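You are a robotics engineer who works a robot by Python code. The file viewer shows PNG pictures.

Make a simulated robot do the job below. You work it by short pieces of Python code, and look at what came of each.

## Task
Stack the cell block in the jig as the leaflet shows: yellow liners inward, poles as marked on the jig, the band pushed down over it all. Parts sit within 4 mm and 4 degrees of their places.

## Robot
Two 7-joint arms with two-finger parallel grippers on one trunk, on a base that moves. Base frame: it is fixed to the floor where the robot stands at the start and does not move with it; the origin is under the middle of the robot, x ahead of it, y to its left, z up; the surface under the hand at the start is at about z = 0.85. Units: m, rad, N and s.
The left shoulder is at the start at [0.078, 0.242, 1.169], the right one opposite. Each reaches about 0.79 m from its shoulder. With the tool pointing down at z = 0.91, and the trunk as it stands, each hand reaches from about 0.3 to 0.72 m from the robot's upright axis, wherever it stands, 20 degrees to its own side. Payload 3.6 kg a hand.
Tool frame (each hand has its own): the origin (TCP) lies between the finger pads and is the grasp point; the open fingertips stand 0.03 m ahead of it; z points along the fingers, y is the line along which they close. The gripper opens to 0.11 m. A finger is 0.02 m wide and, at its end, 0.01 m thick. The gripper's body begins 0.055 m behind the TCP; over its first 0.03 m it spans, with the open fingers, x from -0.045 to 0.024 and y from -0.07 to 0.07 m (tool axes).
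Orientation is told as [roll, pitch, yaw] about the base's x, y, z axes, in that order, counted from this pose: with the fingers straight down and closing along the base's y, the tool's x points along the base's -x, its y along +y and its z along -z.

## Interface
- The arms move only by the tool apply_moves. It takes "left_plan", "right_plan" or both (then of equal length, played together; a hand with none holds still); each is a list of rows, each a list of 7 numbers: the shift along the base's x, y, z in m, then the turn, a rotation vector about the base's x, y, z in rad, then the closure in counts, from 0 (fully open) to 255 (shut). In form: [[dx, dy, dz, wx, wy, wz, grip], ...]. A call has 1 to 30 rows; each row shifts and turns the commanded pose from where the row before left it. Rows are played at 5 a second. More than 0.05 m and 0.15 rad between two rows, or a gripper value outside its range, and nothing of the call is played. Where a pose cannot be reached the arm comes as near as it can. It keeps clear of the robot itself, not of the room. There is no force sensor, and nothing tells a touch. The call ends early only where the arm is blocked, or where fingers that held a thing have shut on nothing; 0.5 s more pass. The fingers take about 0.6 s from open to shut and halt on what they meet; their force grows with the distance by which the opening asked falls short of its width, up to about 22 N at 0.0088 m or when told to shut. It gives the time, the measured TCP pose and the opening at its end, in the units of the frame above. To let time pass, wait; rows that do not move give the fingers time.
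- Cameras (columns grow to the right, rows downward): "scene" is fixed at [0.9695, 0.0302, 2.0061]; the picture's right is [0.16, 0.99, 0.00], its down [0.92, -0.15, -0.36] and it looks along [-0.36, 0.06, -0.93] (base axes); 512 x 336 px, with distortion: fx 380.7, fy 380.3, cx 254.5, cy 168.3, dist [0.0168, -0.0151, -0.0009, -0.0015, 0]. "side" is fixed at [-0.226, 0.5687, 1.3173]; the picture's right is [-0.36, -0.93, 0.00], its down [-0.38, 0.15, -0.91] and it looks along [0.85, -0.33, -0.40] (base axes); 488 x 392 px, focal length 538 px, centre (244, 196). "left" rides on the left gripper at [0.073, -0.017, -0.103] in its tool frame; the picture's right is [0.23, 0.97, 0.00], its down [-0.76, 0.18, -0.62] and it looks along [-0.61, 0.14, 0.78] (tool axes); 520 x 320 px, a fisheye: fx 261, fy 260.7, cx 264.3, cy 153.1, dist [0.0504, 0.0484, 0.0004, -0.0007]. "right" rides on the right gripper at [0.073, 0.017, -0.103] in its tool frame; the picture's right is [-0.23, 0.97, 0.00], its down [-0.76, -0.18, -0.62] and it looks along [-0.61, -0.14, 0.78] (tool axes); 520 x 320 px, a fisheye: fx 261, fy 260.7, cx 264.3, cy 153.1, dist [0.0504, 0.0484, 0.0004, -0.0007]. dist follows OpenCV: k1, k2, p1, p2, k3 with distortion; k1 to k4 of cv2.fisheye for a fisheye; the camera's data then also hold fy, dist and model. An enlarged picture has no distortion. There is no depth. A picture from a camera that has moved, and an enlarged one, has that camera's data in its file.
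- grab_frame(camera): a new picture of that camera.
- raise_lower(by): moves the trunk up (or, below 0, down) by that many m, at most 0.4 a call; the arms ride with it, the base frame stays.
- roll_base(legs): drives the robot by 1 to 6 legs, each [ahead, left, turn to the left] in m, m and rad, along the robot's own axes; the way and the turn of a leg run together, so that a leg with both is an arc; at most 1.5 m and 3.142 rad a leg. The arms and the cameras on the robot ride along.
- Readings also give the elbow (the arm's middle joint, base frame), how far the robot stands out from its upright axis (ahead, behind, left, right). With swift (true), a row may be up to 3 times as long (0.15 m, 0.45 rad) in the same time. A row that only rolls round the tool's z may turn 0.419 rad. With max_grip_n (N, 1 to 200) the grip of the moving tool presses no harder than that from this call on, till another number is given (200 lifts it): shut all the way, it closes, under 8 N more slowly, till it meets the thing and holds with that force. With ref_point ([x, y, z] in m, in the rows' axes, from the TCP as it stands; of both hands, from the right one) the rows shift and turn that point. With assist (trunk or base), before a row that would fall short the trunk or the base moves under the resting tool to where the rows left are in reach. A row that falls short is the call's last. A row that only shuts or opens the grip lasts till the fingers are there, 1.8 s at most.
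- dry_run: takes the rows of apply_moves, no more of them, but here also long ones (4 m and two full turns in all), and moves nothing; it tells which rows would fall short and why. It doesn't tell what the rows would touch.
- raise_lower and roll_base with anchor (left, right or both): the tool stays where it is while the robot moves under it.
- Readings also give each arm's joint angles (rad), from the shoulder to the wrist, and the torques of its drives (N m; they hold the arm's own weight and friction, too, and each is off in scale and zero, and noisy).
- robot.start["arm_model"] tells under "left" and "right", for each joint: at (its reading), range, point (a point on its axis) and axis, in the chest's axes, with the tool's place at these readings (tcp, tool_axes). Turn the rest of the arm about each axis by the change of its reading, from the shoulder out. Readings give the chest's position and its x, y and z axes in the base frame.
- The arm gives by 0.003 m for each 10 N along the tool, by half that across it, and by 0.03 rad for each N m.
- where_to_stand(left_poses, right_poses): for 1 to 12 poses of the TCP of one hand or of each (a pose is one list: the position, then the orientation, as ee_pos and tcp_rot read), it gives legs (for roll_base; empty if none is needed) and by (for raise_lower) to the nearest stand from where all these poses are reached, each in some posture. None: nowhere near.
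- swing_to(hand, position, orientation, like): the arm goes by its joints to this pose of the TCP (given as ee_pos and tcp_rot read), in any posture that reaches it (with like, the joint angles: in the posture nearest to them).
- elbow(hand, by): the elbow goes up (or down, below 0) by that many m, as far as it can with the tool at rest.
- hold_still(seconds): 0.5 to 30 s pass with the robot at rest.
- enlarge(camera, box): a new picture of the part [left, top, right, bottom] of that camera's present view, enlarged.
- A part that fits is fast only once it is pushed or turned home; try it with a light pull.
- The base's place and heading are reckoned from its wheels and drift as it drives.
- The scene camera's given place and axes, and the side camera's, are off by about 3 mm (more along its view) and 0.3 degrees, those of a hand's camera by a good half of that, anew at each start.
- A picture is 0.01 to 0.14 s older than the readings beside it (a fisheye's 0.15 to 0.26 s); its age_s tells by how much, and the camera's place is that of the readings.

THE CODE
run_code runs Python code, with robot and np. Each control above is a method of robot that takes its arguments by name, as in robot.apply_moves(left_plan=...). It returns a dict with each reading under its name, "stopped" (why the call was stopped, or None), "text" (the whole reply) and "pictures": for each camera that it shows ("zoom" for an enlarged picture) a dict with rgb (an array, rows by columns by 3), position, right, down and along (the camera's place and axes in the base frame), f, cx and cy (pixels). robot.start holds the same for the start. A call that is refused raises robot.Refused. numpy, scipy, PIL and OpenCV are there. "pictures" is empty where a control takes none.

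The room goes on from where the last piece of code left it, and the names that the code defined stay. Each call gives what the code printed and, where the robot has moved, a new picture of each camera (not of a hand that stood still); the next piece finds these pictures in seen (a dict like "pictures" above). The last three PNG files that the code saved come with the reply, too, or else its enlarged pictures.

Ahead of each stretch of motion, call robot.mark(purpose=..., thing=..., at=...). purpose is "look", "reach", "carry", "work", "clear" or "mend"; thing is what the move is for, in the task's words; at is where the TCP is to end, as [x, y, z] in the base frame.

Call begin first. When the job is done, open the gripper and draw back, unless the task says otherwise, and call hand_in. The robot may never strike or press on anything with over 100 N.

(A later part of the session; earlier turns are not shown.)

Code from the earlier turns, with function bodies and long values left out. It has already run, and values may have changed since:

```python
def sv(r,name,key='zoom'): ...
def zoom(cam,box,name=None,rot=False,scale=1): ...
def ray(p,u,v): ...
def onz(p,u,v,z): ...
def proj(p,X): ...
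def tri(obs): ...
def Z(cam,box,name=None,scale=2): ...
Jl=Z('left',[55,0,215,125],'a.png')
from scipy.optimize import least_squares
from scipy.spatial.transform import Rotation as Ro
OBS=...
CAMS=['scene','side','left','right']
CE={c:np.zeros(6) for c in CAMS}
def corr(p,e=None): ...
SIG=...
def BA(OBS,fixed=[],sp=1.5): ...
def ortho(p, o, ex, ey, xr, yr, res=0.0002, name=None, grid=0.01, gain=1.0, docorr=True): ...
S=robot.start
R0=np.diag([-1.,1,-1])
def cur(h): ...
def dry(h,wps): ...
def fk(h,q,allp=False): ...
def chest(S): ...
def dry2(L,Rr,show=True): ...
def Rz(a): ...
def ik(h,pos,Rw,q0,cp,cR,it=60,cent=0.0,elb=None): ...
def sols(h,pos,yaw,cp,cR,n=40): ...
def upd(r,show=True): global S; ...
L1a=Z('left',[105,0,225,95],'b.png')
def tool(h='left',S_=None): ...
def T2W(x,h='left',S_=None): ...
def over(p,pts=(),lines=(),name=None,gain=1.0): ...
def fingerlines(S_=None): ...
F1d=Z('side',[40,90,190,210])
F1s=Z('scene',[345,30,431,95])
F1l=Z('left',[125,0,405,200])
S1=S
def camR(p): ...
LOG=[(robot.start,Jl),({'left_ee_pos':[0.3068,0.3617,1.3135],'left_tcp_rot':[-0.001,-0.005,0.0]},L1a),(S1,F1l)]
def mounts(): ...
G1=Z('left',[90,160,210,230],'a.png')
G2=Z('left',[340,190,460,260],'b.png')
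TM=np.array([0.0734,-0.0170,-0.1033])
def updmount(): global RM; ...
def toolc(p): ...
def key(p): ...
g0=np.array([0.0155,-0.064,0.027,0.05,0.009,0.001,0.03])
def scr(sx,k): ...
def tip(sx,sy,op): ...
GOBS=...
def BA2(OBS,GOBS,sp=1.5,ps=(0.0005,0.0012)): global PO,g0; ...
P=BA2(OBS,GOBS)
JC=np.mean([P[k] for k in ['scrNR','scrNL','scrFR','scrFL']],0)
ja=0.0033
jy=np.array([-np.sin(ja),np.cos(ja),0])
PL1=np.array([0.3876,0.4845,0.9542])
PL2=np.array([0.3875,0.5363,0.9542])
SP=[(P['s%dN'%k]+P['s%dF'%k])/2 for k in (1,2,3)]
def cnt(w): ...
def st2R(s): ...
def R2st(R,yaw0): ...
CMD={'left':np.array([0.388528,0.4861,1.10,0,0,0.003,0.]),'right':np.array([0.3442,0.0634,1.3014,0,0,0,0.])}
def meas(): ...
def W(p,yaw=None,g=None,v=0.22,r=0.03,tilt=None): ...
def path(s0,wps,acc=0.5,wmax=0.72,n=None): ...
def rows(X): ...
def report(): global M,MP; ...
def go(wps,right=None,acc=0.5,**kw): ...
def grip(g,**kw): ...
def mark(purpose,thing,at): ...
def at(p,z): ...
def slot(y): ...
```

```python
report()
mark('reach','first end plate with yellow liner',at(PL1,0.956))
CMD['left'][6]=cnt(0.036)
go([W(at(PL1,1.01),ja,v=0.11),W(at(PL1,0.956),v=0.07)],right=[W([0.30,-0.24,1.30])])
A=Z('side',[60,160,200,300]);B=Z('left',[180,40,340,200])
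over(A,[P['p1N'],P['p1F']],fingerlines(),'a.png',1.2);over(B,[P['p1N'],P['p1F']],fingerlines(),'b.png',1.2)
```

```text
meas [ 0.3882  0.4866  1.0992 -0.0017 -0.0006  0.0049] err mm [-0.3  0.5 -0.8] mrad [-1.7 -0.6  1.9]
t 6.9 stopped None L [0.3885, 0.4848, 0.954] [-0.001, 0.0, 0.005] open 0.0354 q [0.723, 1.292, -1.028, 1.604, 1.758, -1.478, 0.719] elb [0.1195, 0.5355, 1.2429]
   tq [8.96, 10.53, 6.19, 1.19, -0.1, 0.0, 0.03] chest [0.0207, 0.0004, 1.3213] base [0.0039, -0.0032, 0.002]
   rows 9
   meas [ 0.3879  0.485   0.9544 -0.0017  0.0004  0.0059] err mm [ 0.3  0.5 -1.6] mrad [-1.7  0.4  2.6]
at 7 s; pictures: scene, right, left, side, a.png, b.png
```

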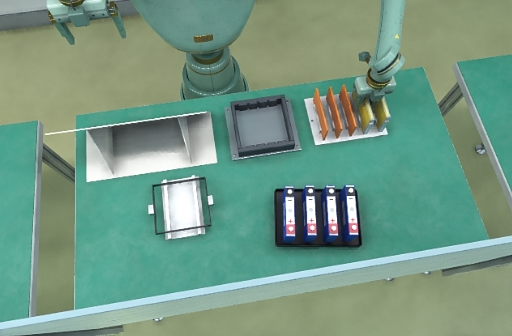

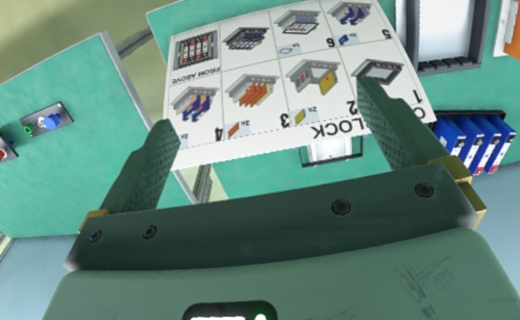

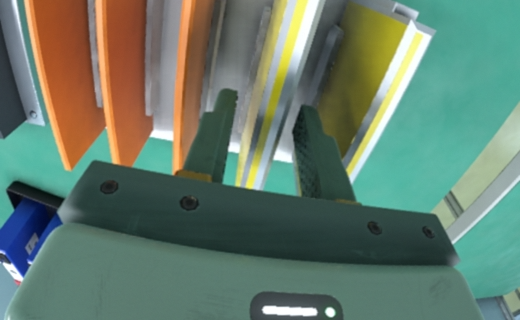

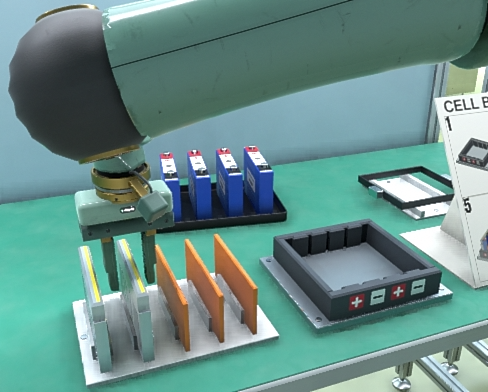

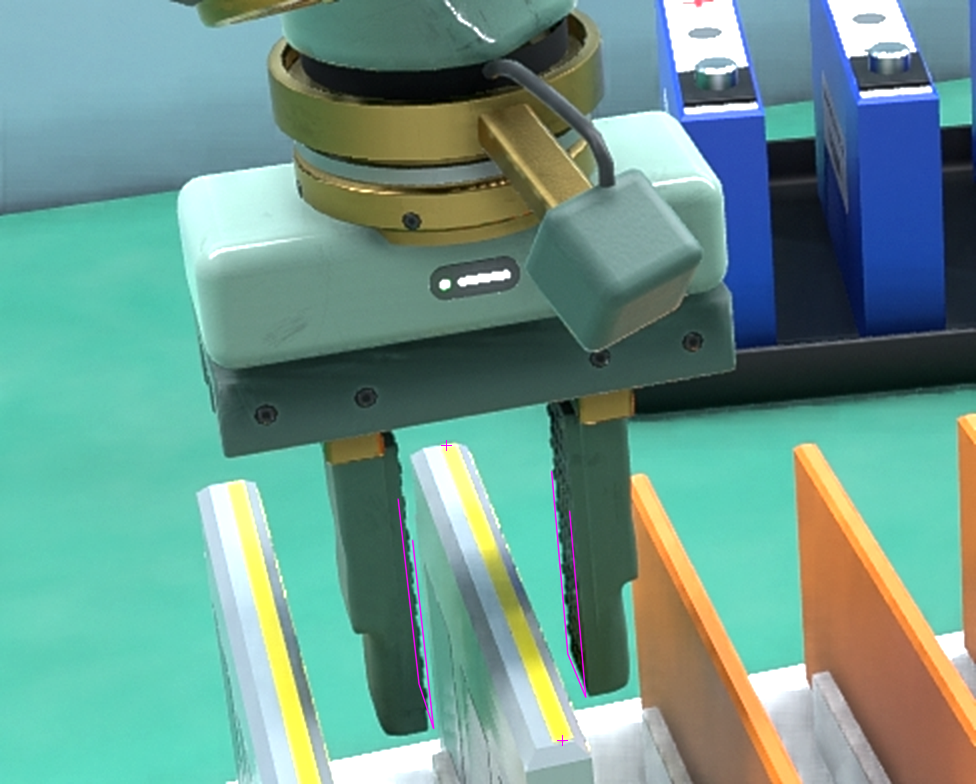

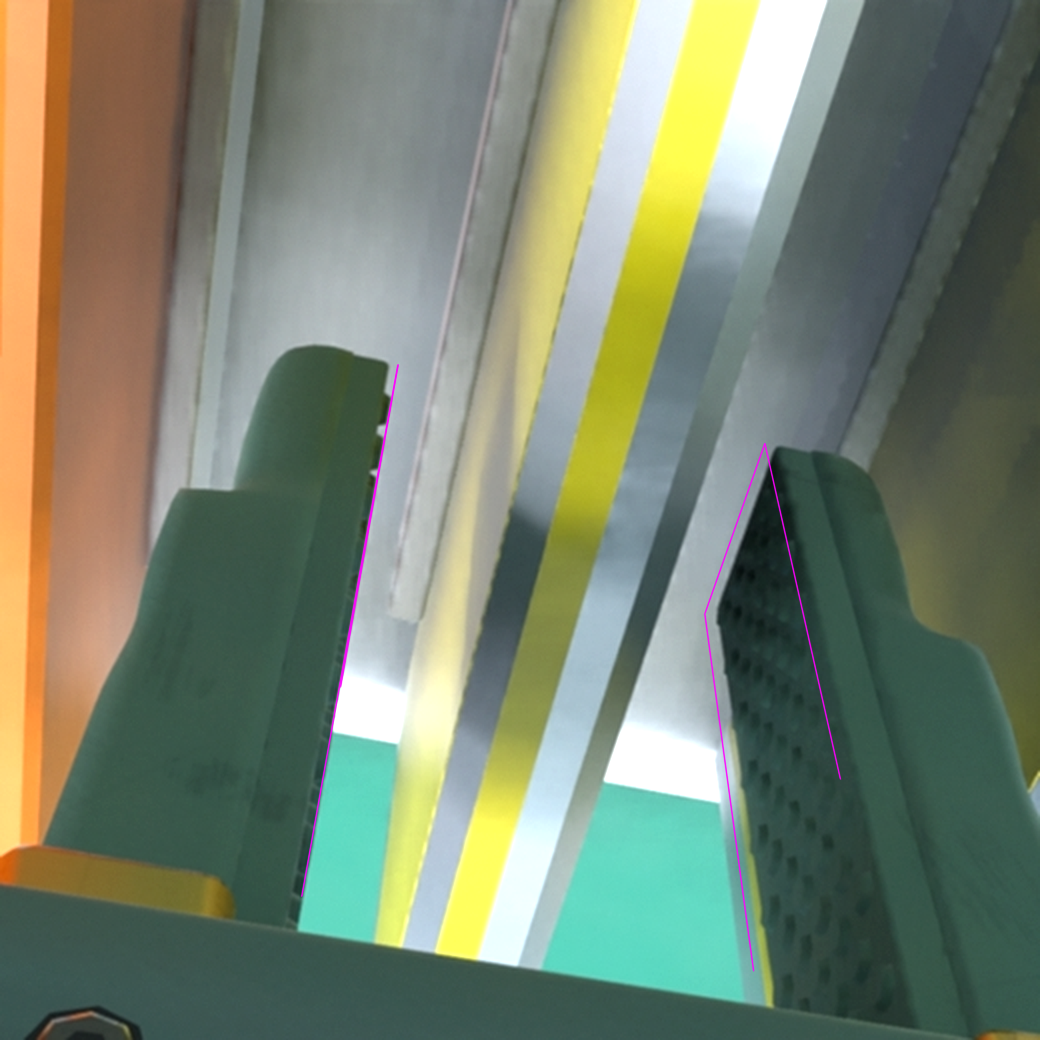

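```python
grip(255);MG=M.copy()
T=slot(0.0725)
mark('carry','first end plate with yellow liner',at(T,0.959))
go([W(at(PL1,0.985),v=0.08,r=0.005),W(at(PL1,1.065),r=0.03),W(at(T,1.065),r=0.045),W(at(T,1.009),v=0.1)])
def box(c,hx,hy,z0,z1,R=None):
    R=Rz(ja) if R is None else R
    cs=[(-1,-1),(1,-1),(1,1),(-1,1),(-1,-1)]
    f=lambda a,b,z:np.array(c)+R@np.array([a*hx,b*hy,z])
    return [np.array([f(a,b,z) for a,b in cs]) for z in (z0,z1)]+[np.array([f(a,b,z0),f(a,b,z1)]) for a,b in cs[:4]]
def held(c0,yaw0):
    # pose now of a part that was at c0,yaw0 when gripped
    D=(st2R(M)*st2R(MG).inv()).as_matrix();return M[:3]+D@(np.array(c0)-MG[:3]),D@Rz(yaw0)
c,R=held(at(PL1,0.8558),ja);print('bottom',c,'slot',T,R2st(R,0))
A=Z('side',[250,150,390,320]);B=Z('scene',[255,70,341,160]);C=Z('left',[190,0,330,190])
L=box(c,.079,.007,0.003,0.076,R)
over(A,[],L,'a.png',1.2);over(B,[],L,'b.png',1.2);over(C,[],L+box(T,.08,.0075,0,.037),'c.png',1.3)
```

```text
t 7.4 stopped None L [0.3888, 0.4848, 0.9545] [-0.001, 0.0, 0.005] open 0.0136 q [0.723, 1.292, -1.028, 1.604, 1.759, -1.48, 0.719] elb [0.122, 0.5349, 1.2458]
   tq [9.49, 10.45, 6.49, 0.76, 0.01, -0.05, -0.01] chest [0.0207, 0.0004, 1.3212] base [0.0039, -0.0032, 0.002]
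   meas [ 0.388   0.4849  0.9549 -0.0009  0.0009  0.0044] err mm [ 0.4  0.4 -1.1] mrad [-0.9  0.9  1.1]
t 10.5 stopped None L [0.3898, 0.2182, 1.0076] [-0.001, 0.0, 0.005] open 0.0137 q [0.984, 0.855, -1.197, 2.016, 1.803, -1.986, 1.73] elb [0.2284, 0.4592, 1.1952]
   tq [13.81, 3.71, 7.14, 2.83, -0.12, 0.0, -0.06] chest [0.0208, 0.001, 1.3216] base [0.0039, -0.0032, 0.002]
   rows 13
   meas [ 0.389   0.2195  1.0068 -0.0011 -0.0005  0.0059] err mm [ 1.1  0.4 -2.2] mrad [-1.1 -0.5  2.6]
bottom [0.3887 0.2191 0.9077] slot [0.3878 0.2192 0.8605] [np.float64(-0.00025301580046776205), np.float64(-0.0014287072754307498), np.float64(0.004817231335434551)]
at 10 s; pictures: scene, left, side, a.png, b.png, c.png
```

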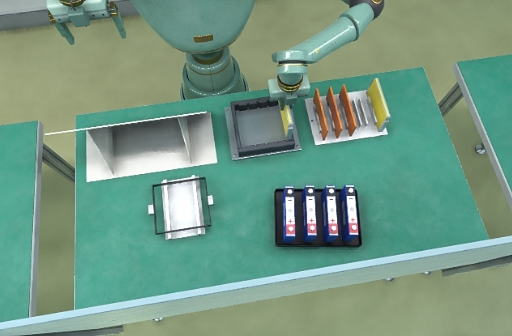

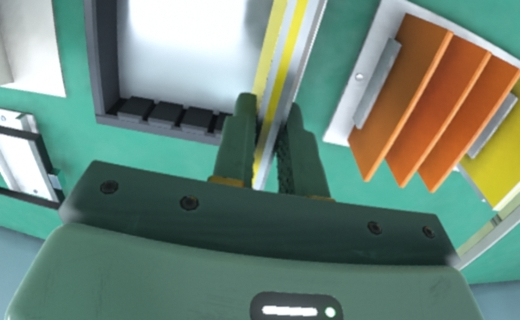

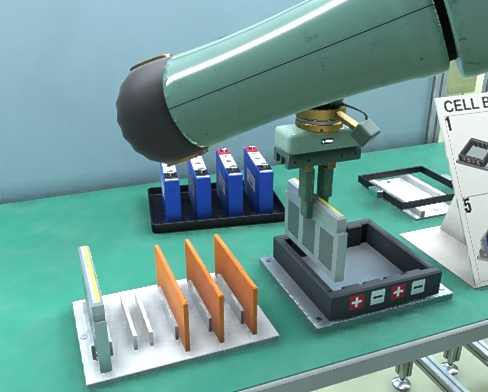

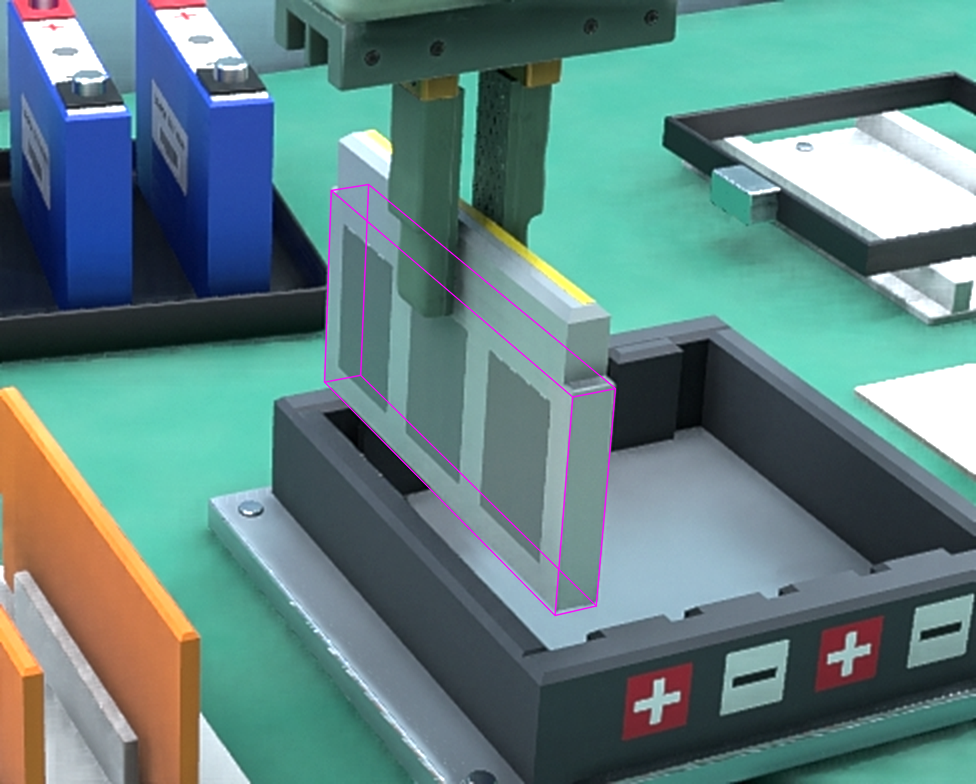

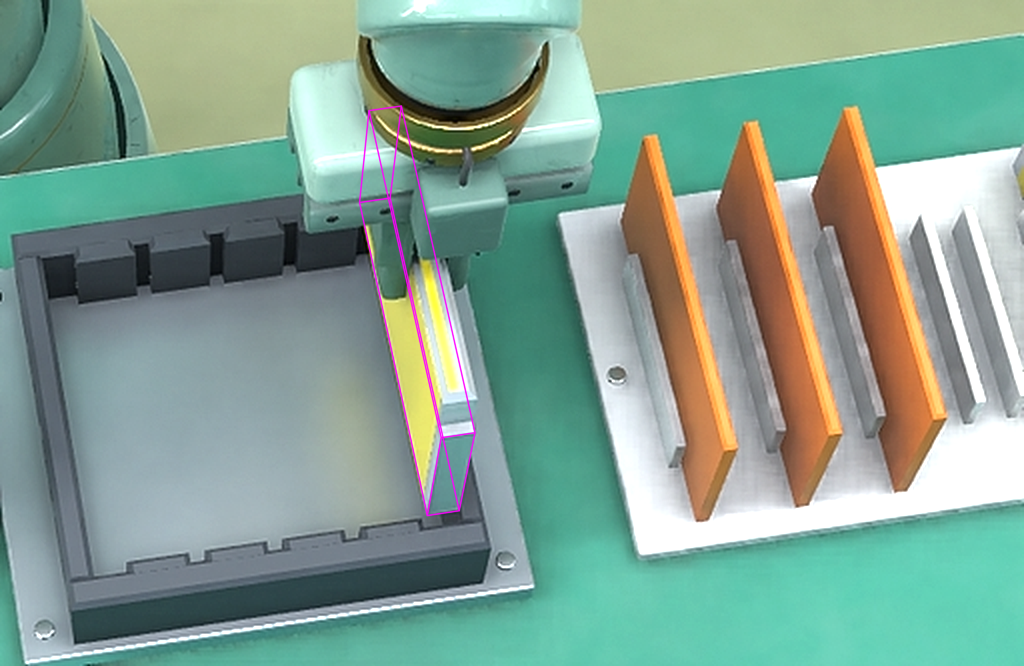

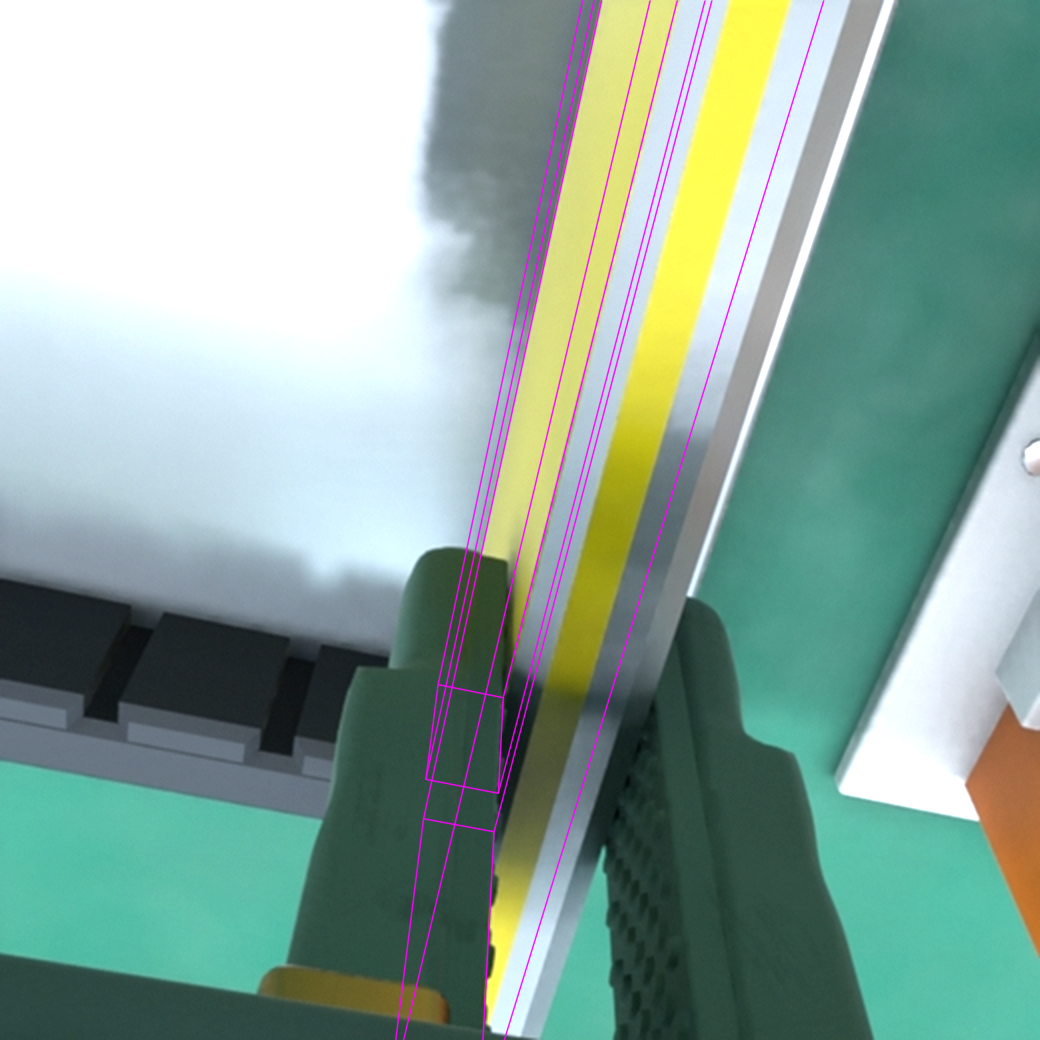

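```python
def lower(c,R,T,dz_extra=0.0,v=0.045,yawT=None):
    s=R2st(R,ja);yawT=ja if yawT is None else yawT
    dy=(yawT-s[2]+np.pi/2)%np.pi-np.pi/2
    Dn=Ro.from_rotvec([-s[0],-s[1],dy]).as_matrix();c2=M[:3]+Dn@(c-M[:3])
    d=T-c2;C0=CMD['left'];print('corr',d,dy,s[:2])
    p1=C0[:3]+[d[0],d[1],-0.004];p2=C0[:3]+d+[0,0,dz_extra]
    return go([W(p1,C0[5]+dy,v=0.02,r=0.001,tilt=[C0[3]-s[0],C0[4]-s[1]]),W(p2,v=v)])
lower(c,R,T,-0.0003)
c,R=held(at(PL1,0.8558),ja);print('bottom',c,'slot',T,R2st(R,0))
A=Z('side',[250,170,390,320]);over(A,[],box(T,.079,.007,0.003,0.076),'a.png',1.2)
```

```text
corr [-0.0007  0.0001 -0.0472] -0.0015172313354345768 [np.float64(-0.00025301580046776205), np.float64(-0.0014287072754307498)]
t 12.1 stopped None L [0.386, 0.2189, 0.9613] [-0.003, -0.001, 0.003] open 0.0137 q [0.878, 0.829, -1.201, 1.946, 1.644, -1.878, 1.632] elb [0.2169, 0.4523, 1.1692]
   tq [13.53, 3.54, 6.51, 3.63, 0.26, -0.17, 0.05] chest [0.021, 0.001, 1.3216] base [0.0039, -0.0032, 0.002]
   rows 7
   meas [ 0.3866  0.2186  0.9603 -0.0018 -0.0031  0.0036] err mm [-0.6 -0.6 -1.2] mrad [-2.  -4.5  1.8]
bottom [0.3865 0.2181 0.8612] slot [0.3878 0.2192 0.8605] [np.float64(-0.0008790305513908545), np.float64(-0.0040181680402845855), np.float64(0.002469780734696153)]
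at 12 s; pictures: scene, left, side, a.png
```

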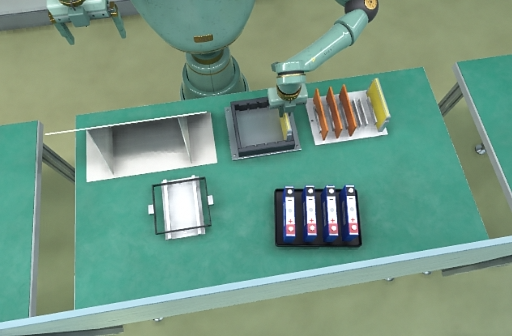

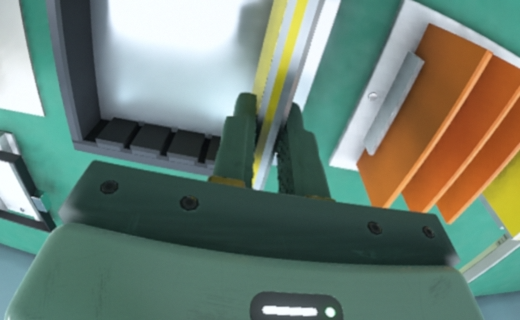

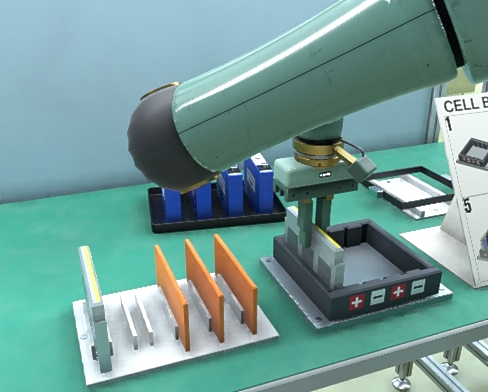

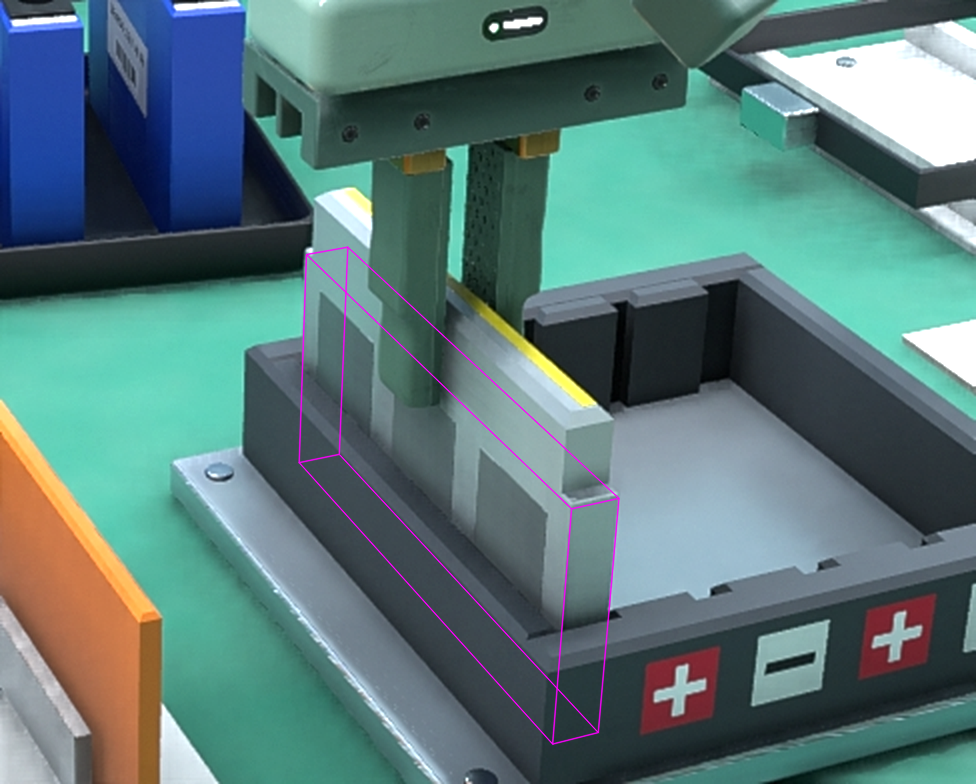

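```python
mark('clear','first end plate with yellow liner',at(T,1.03))
grip(cnt(0.036))
mark('reach','second end plate with yellow liner',at(PL2,0.956))
go([W(at(T,0.992),ja,v=0.1,r=0.004,tilt=[0,0]),W(at(T,1.03),r=0.03),W(at(PL2,1.03),r=0.03),W(at(PL2,0.992),v=0.12,r=0.004),W(at(PL2,0.956),v=0.07)])
A=Z('side',[250,170,390,320]);over(A,[],box(T,.079,.007,0.003,0.076),'a.png',1.2)
B=Z('left',[180,40,340,200]);over(B,[P['p2N'],P['p2F']],fingerlines()+[T2W([[-.07,0,0],[.07,0,0]])],'b.png',1.2)
```

```text
t 12.8 stopped None L [0.3855, 0.219, 0.9616] [-0.003, -0.001, 0.003] open 0.036 q [0.878, 0.829, -1.201, 1.946, 1.646, -1.878, 1.632] elb [0.2162, 0.4536, 1.1728]
   tq [12.24, 2.95, 5.57, 2.45, 0.04, -0.11, 0.01] chest [0.0207, 0.0009, 1.3217] base [0.0039, -0.0032, 0.002]
   meas [ 0.386   0.2187  0.9607 -0.0022 -0.0027  0.0034] err mm [-1.1 -0.5 -0.8] mrad [-2.4 -4.2  1.7]
t 16.3 stopped None L [0.3881, 0.5373, 0.956] [0.001, 0.0, 0.003] open 0.036 q [0.723, 1.309, -1.016, 1.449, 1.813, -1.45, 0.527] elb [0.1151, 0.54, 1.2498]
   tq [9.57, 11.25, 6.17, 0.14, -0.12, -0.12, 0.0] chest [0.0203, 0.001, 1.3217] base [0.0039, -0.0032, 0.002]
   rows 15
   meas [ 0.3873  0.5365  0.9545 -0.0007  0.0007  0.0023] err mm [-0.2  0.2 -1.5] mrad [-0.7  0.7 -1. ]
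at 16 s; pictures: scene, left, side, a.png, b.png
```

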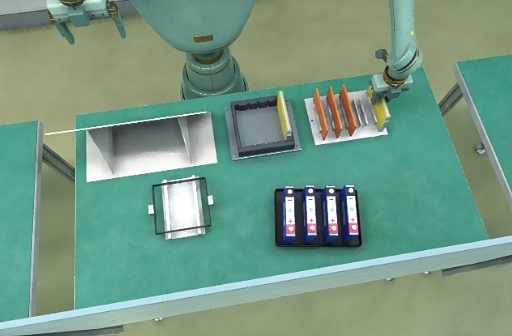

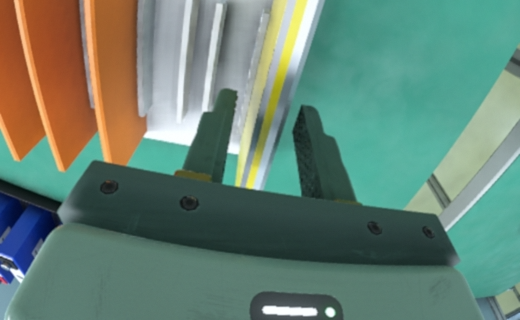

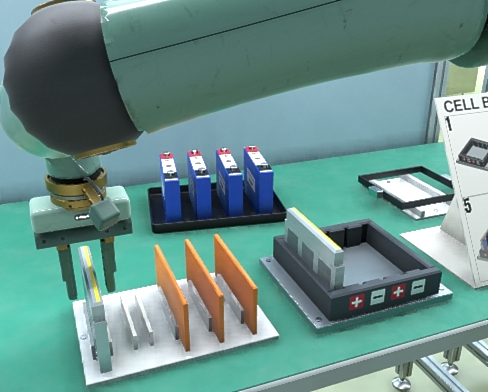

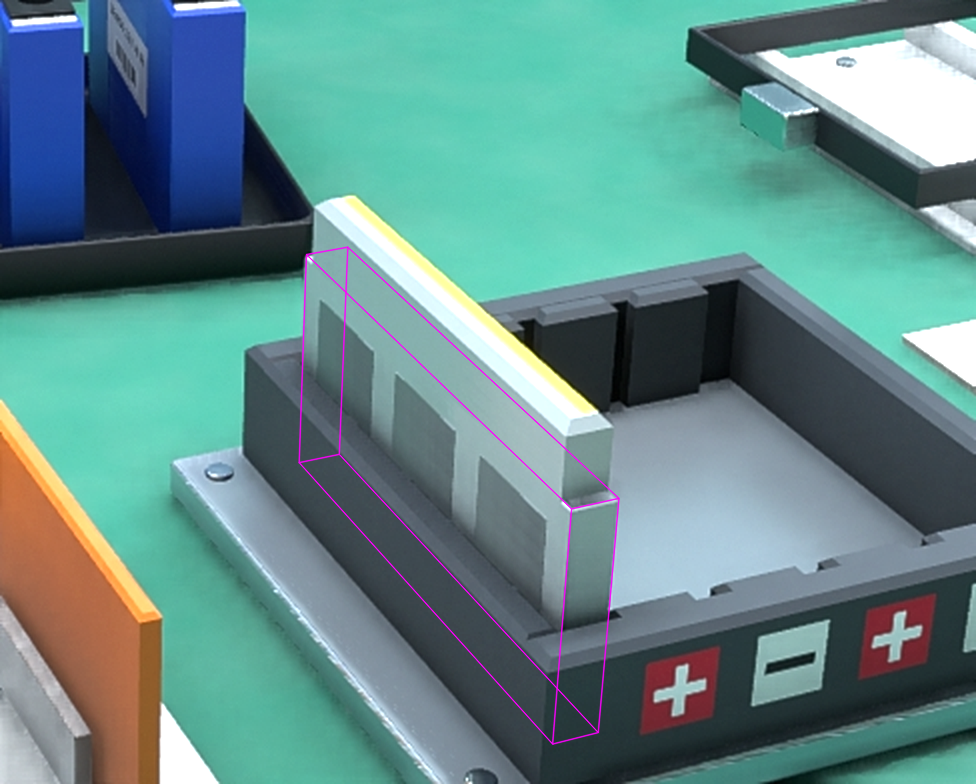

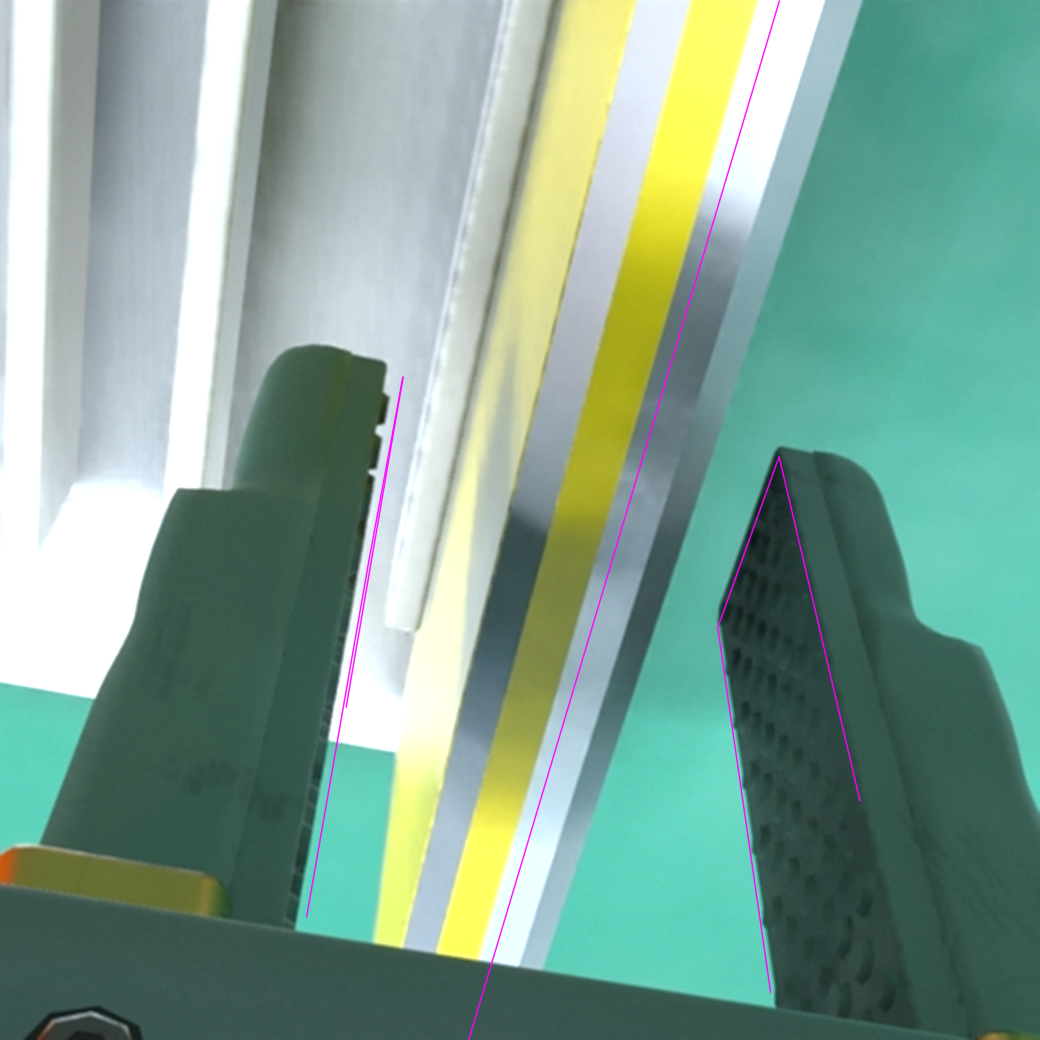

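```python
def T2W(x,h='left',S_=None):
    R=st2R(M).as_matrix()@R0;return M[:3]+np.atleast_2d(x)@R.T
grip(255);MG=M.copy()
T=slot(-0.0725)
mark('carry','second end plate with yellow liner',at(T,0.959))
go([W(at(PL2,0.99),v=0.08,r=0.005),W(at(PL2,1.05),ja-0.25,r=0.02),W(at(PL2,1.085)+[0,-0.03,0],ja-0.65,r=0.02),W(at(T,1.085)+[0,0.03,0],ja-np.pi+0.3,r=0.02),W(at(T,1.05),ja-np.pi,r=0.02),W(at(T,1.009),v=0.1)])
c,R=held(at(PL2,0.8565),ja);print('bottom',c,'slot',T,R2st(R,0))
A=Z('side',[280,140,440,310]);B=Z('scene',[205,70,291,165]);C=Z('left',[90,0,330,190])
L=box(c,.079,.007,0.003,0.076,R)
over(A,[],L,'a.png',1.2);over(B,[],L,'b.png',1.2);over(C,P.values(),L[:1]+box(JC,.08,.08,0,.037)[1:2],'c.png',1.3)
```

```text
t 16.8 stopped None L [0.3882, 0.537, 0.9562] [0.0, -0.001, 0.003] open 0.0139 q [0.724, 1.309, -1.014, 1.449, 1.813, -1.454, 0.529] elb [0.1198, 0.5374, 1.2476]
   tq [7.95, 12.15, 5.52, 0.43, -0.03, -0.21, -0.07] chest [0.0205, 0.0009, 1.3217] base [0.0039, -0.0032, 0.002]
   meas [ 0.3875  0.5358  0.9544  0.0019 -0.0003  0.0016] err mm [ 0.  -0.5 -1.6] mrad [ 1.9 -0.3 -1.7]
t 22.7 stopped None L [0.389, 0.0736, 1.0082] [0.0, -0.002, -3.139] open 0.014 q [0.888, 0.367, -1.093, 1.861, 1.848, -2.398, -1.007] elb [0.2722, 0.3297, 1.1311]
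   tq [15.46, -0.97, 6.53, 4.36, 0.01, -0.08, 0.04] chest [0.0209, 0.0008, 1.3214] base [0.0039, -0.0032, 0.002]
   rows 27
   meas [ 0.3868  0.0742  1.0068 -0.0007  0.0022 -3.1399] err mm [-1.5  0.1 -2.2] mrad [-0.7  2.2 -1.6]
bottom [0.3866 0.0738 0.9089] slot [0.3883 0.0742 0.8605] [np.float64(0.0012565136168035697), np.float64(0.0019559636119183344), np.float64(-3.1382038762857434)]
at 23 s; pictures: scene, left, side, a.png, b.png, c.png
```

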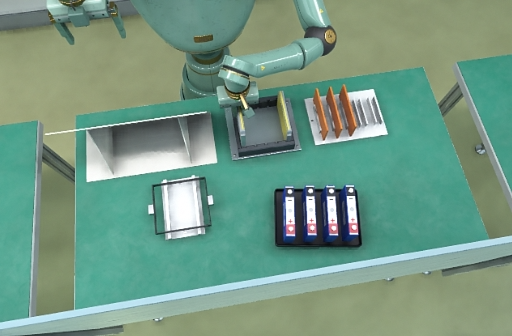

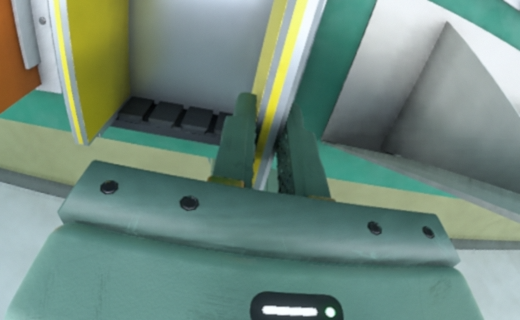

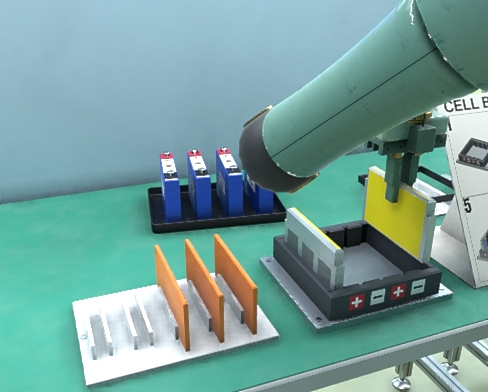

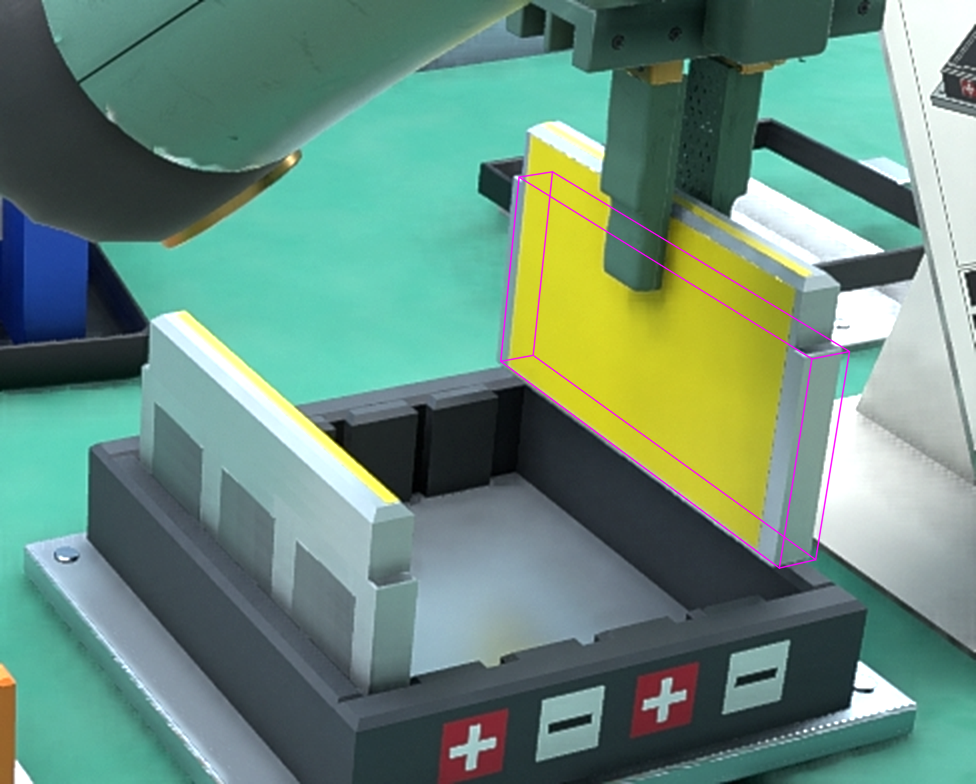

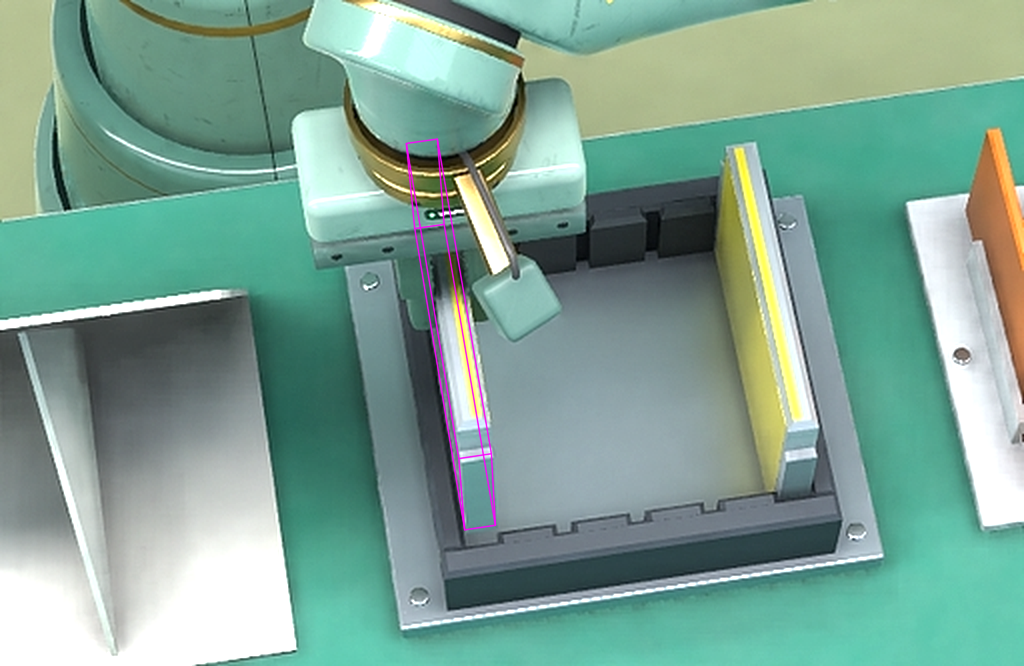

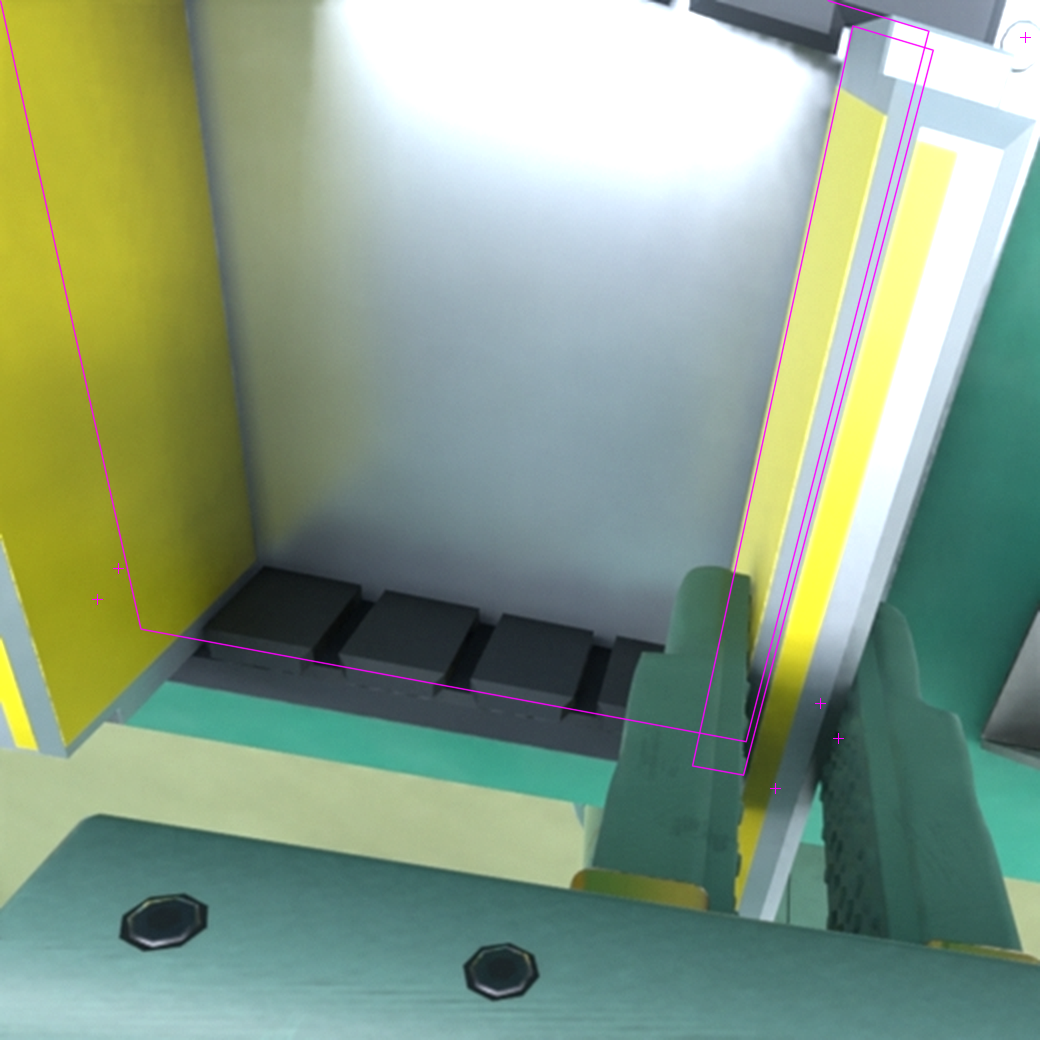

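```python
def meas():
    p=robot.grab_frame(camera='left')['pictures']['left'];t,R=toolc(p)
    a=np.array(list(t)+R2st(R@R0.T,CMD['left'][5]))
    t,R=tool();b=np.array(list(t)+R2st(R@R0.T,CMD['left'][5]))
    return 0.6*a+0.4*b,p
C0=CMD['left'].copy()
go([W(C0[:3]+[0.0007,0.0001,-0.004],v=0.02,r=0.001),W(C0[:3]+[0.0007,0.0001,-0.0495],v=0.045)])
c,R=held(at(PL2,0.8565),ja);print('bottom',c,'slot',T,R2st(R,0))
A=Z('side',[280,140,440,310]);over(A,[],box(T,.079,.007,0.003,0.076),'a.png',1.2)
```

```text
t 24.5 stopped None L [0.39, 0.074, 0.9596] [0.0, -0.008, -3.138] open 0.014 q [0.738, 0.325, -1.028, 1.773, 1.627, -2.325, -1.183] elb [0.2422, 0.3163, 1.0948]
   tq [14.61, -2.02, 5.19, 4.99, -0.04, -0.21, 0.02] chest [0.0205, 0.0008, 1.322] base [0.0039, -0.0032, 0.002]
   rows 7
   meas [ 0.3888  0.0745  0.9598 -0.0007  0.004  -3.1379] err mm [-0.3  0.2  0.3] mrad [-0.7  4.   0.4]
bottom [0.3884 0.0741 0.862 ] slot [0.3883 0.0742 0.8605] [np.float64(0.0012270405056645285), np.float64(0.003702137345020654), np.float64(-3.136188813410019)]
at 25 s; pictures: scene, left, side, a.png
```

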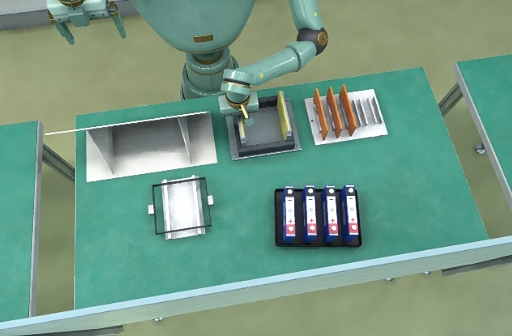

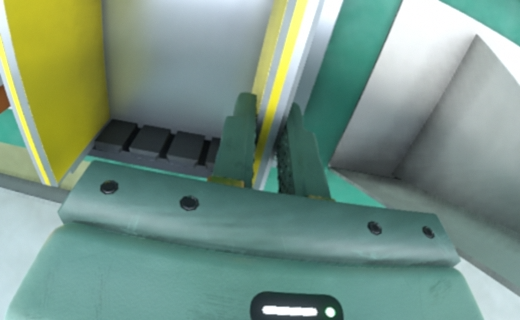

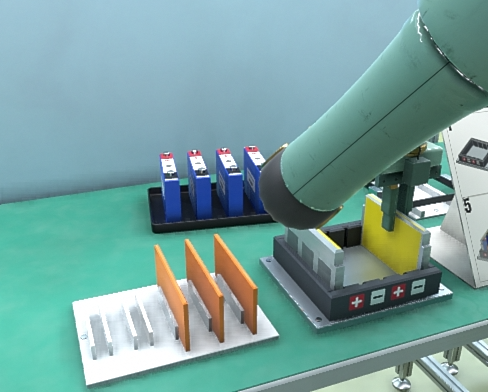

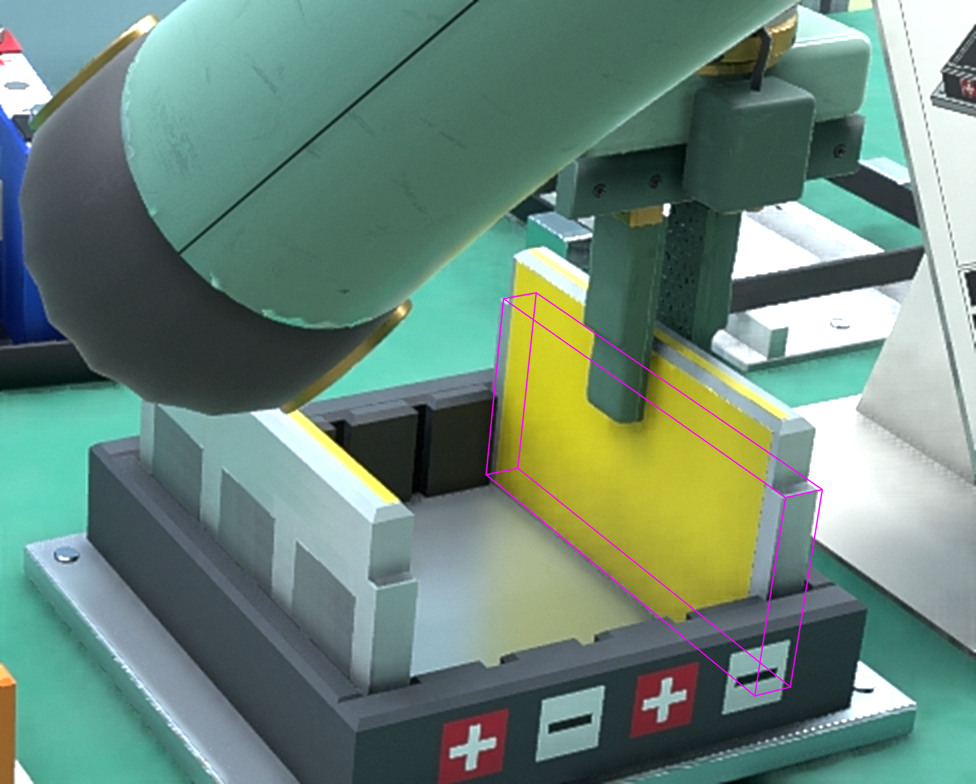

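```python
mark('clear','second end plate with yellow liner',at(T,1.03))
grip(cnt(0.028))
YP=ja-np.pi
mark('reach','first orange spacer',at(SP[0],0.936))
go([W(at(T,0.992),YP,v=0.1,r=0.004,tilt=[0,0]),W(at(T,1.025),r=0.025),W(at(SP[0],1.025),r=0.04),W(at(SP[0],0.97),v=0.12,r=0.004),W(at(SP[0],0.936),v=0.07)])
A=Z('side',[260,160,450,320]);over(A,[],box(T,.079,.007,0.003,0.076),'a.png',1.2)
B=Z('left',[180,0,340,200]);over(B,[P['s1N'],P['s1F']],fingerlines()+[T2W([[-.07,0,0.004],[.07,0,0.004]])],'b.png',1.2)
```

```text
t 25.2 stopped None L [0.3901, 0.0739, 0.9592] [0.001, -0.002, -3.139] open 0.0283 q [0.737, 0.325, -1.028, 1.775, 1.62, -2.321, -1.185] elb [0.2422, 0.3163, 1.0948]
   tq [13.07, -1.59, 4.45, 4.23, -0.12, -0.03, 0.0] chest [0.0206, 0.0007, 1.3219] base [0.0039, -0.0032, 0.002]
   meas [ 0.3898  0.074   0.9592 -0.0001  0.0003 -3.138 ] err mm [ 0.8 -0.3 -0.3] mrad [-0.1  0.3  0.3]
t 28.6 stopped None L [0.3881, 0.3426, 0.9353] [0.001, -0.002, -3.139] open 0.0283 q [0.346, 0.84, -0.485, 1.829, 1.559, -2.039, -1.941] elb [0.127, 0.4649, 1.1171]
   tq [9.56, 8.43, 5.17, 4.05, -0.16, -0.06, 0.01] chest [0.0205, 0.0009, 1.3219] base [0.0039, -0.0032, 0.002]
   rows 14
   meas [ 0.3876  0.3419  0.9351 -0.0009  0.0017 -3.1389] err mm [-0.4 -0.7 -0.9] mrad [-0.9  1.7 -0.6]
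at 29 s; pictures: scene, left, side, a.png, b.png
```

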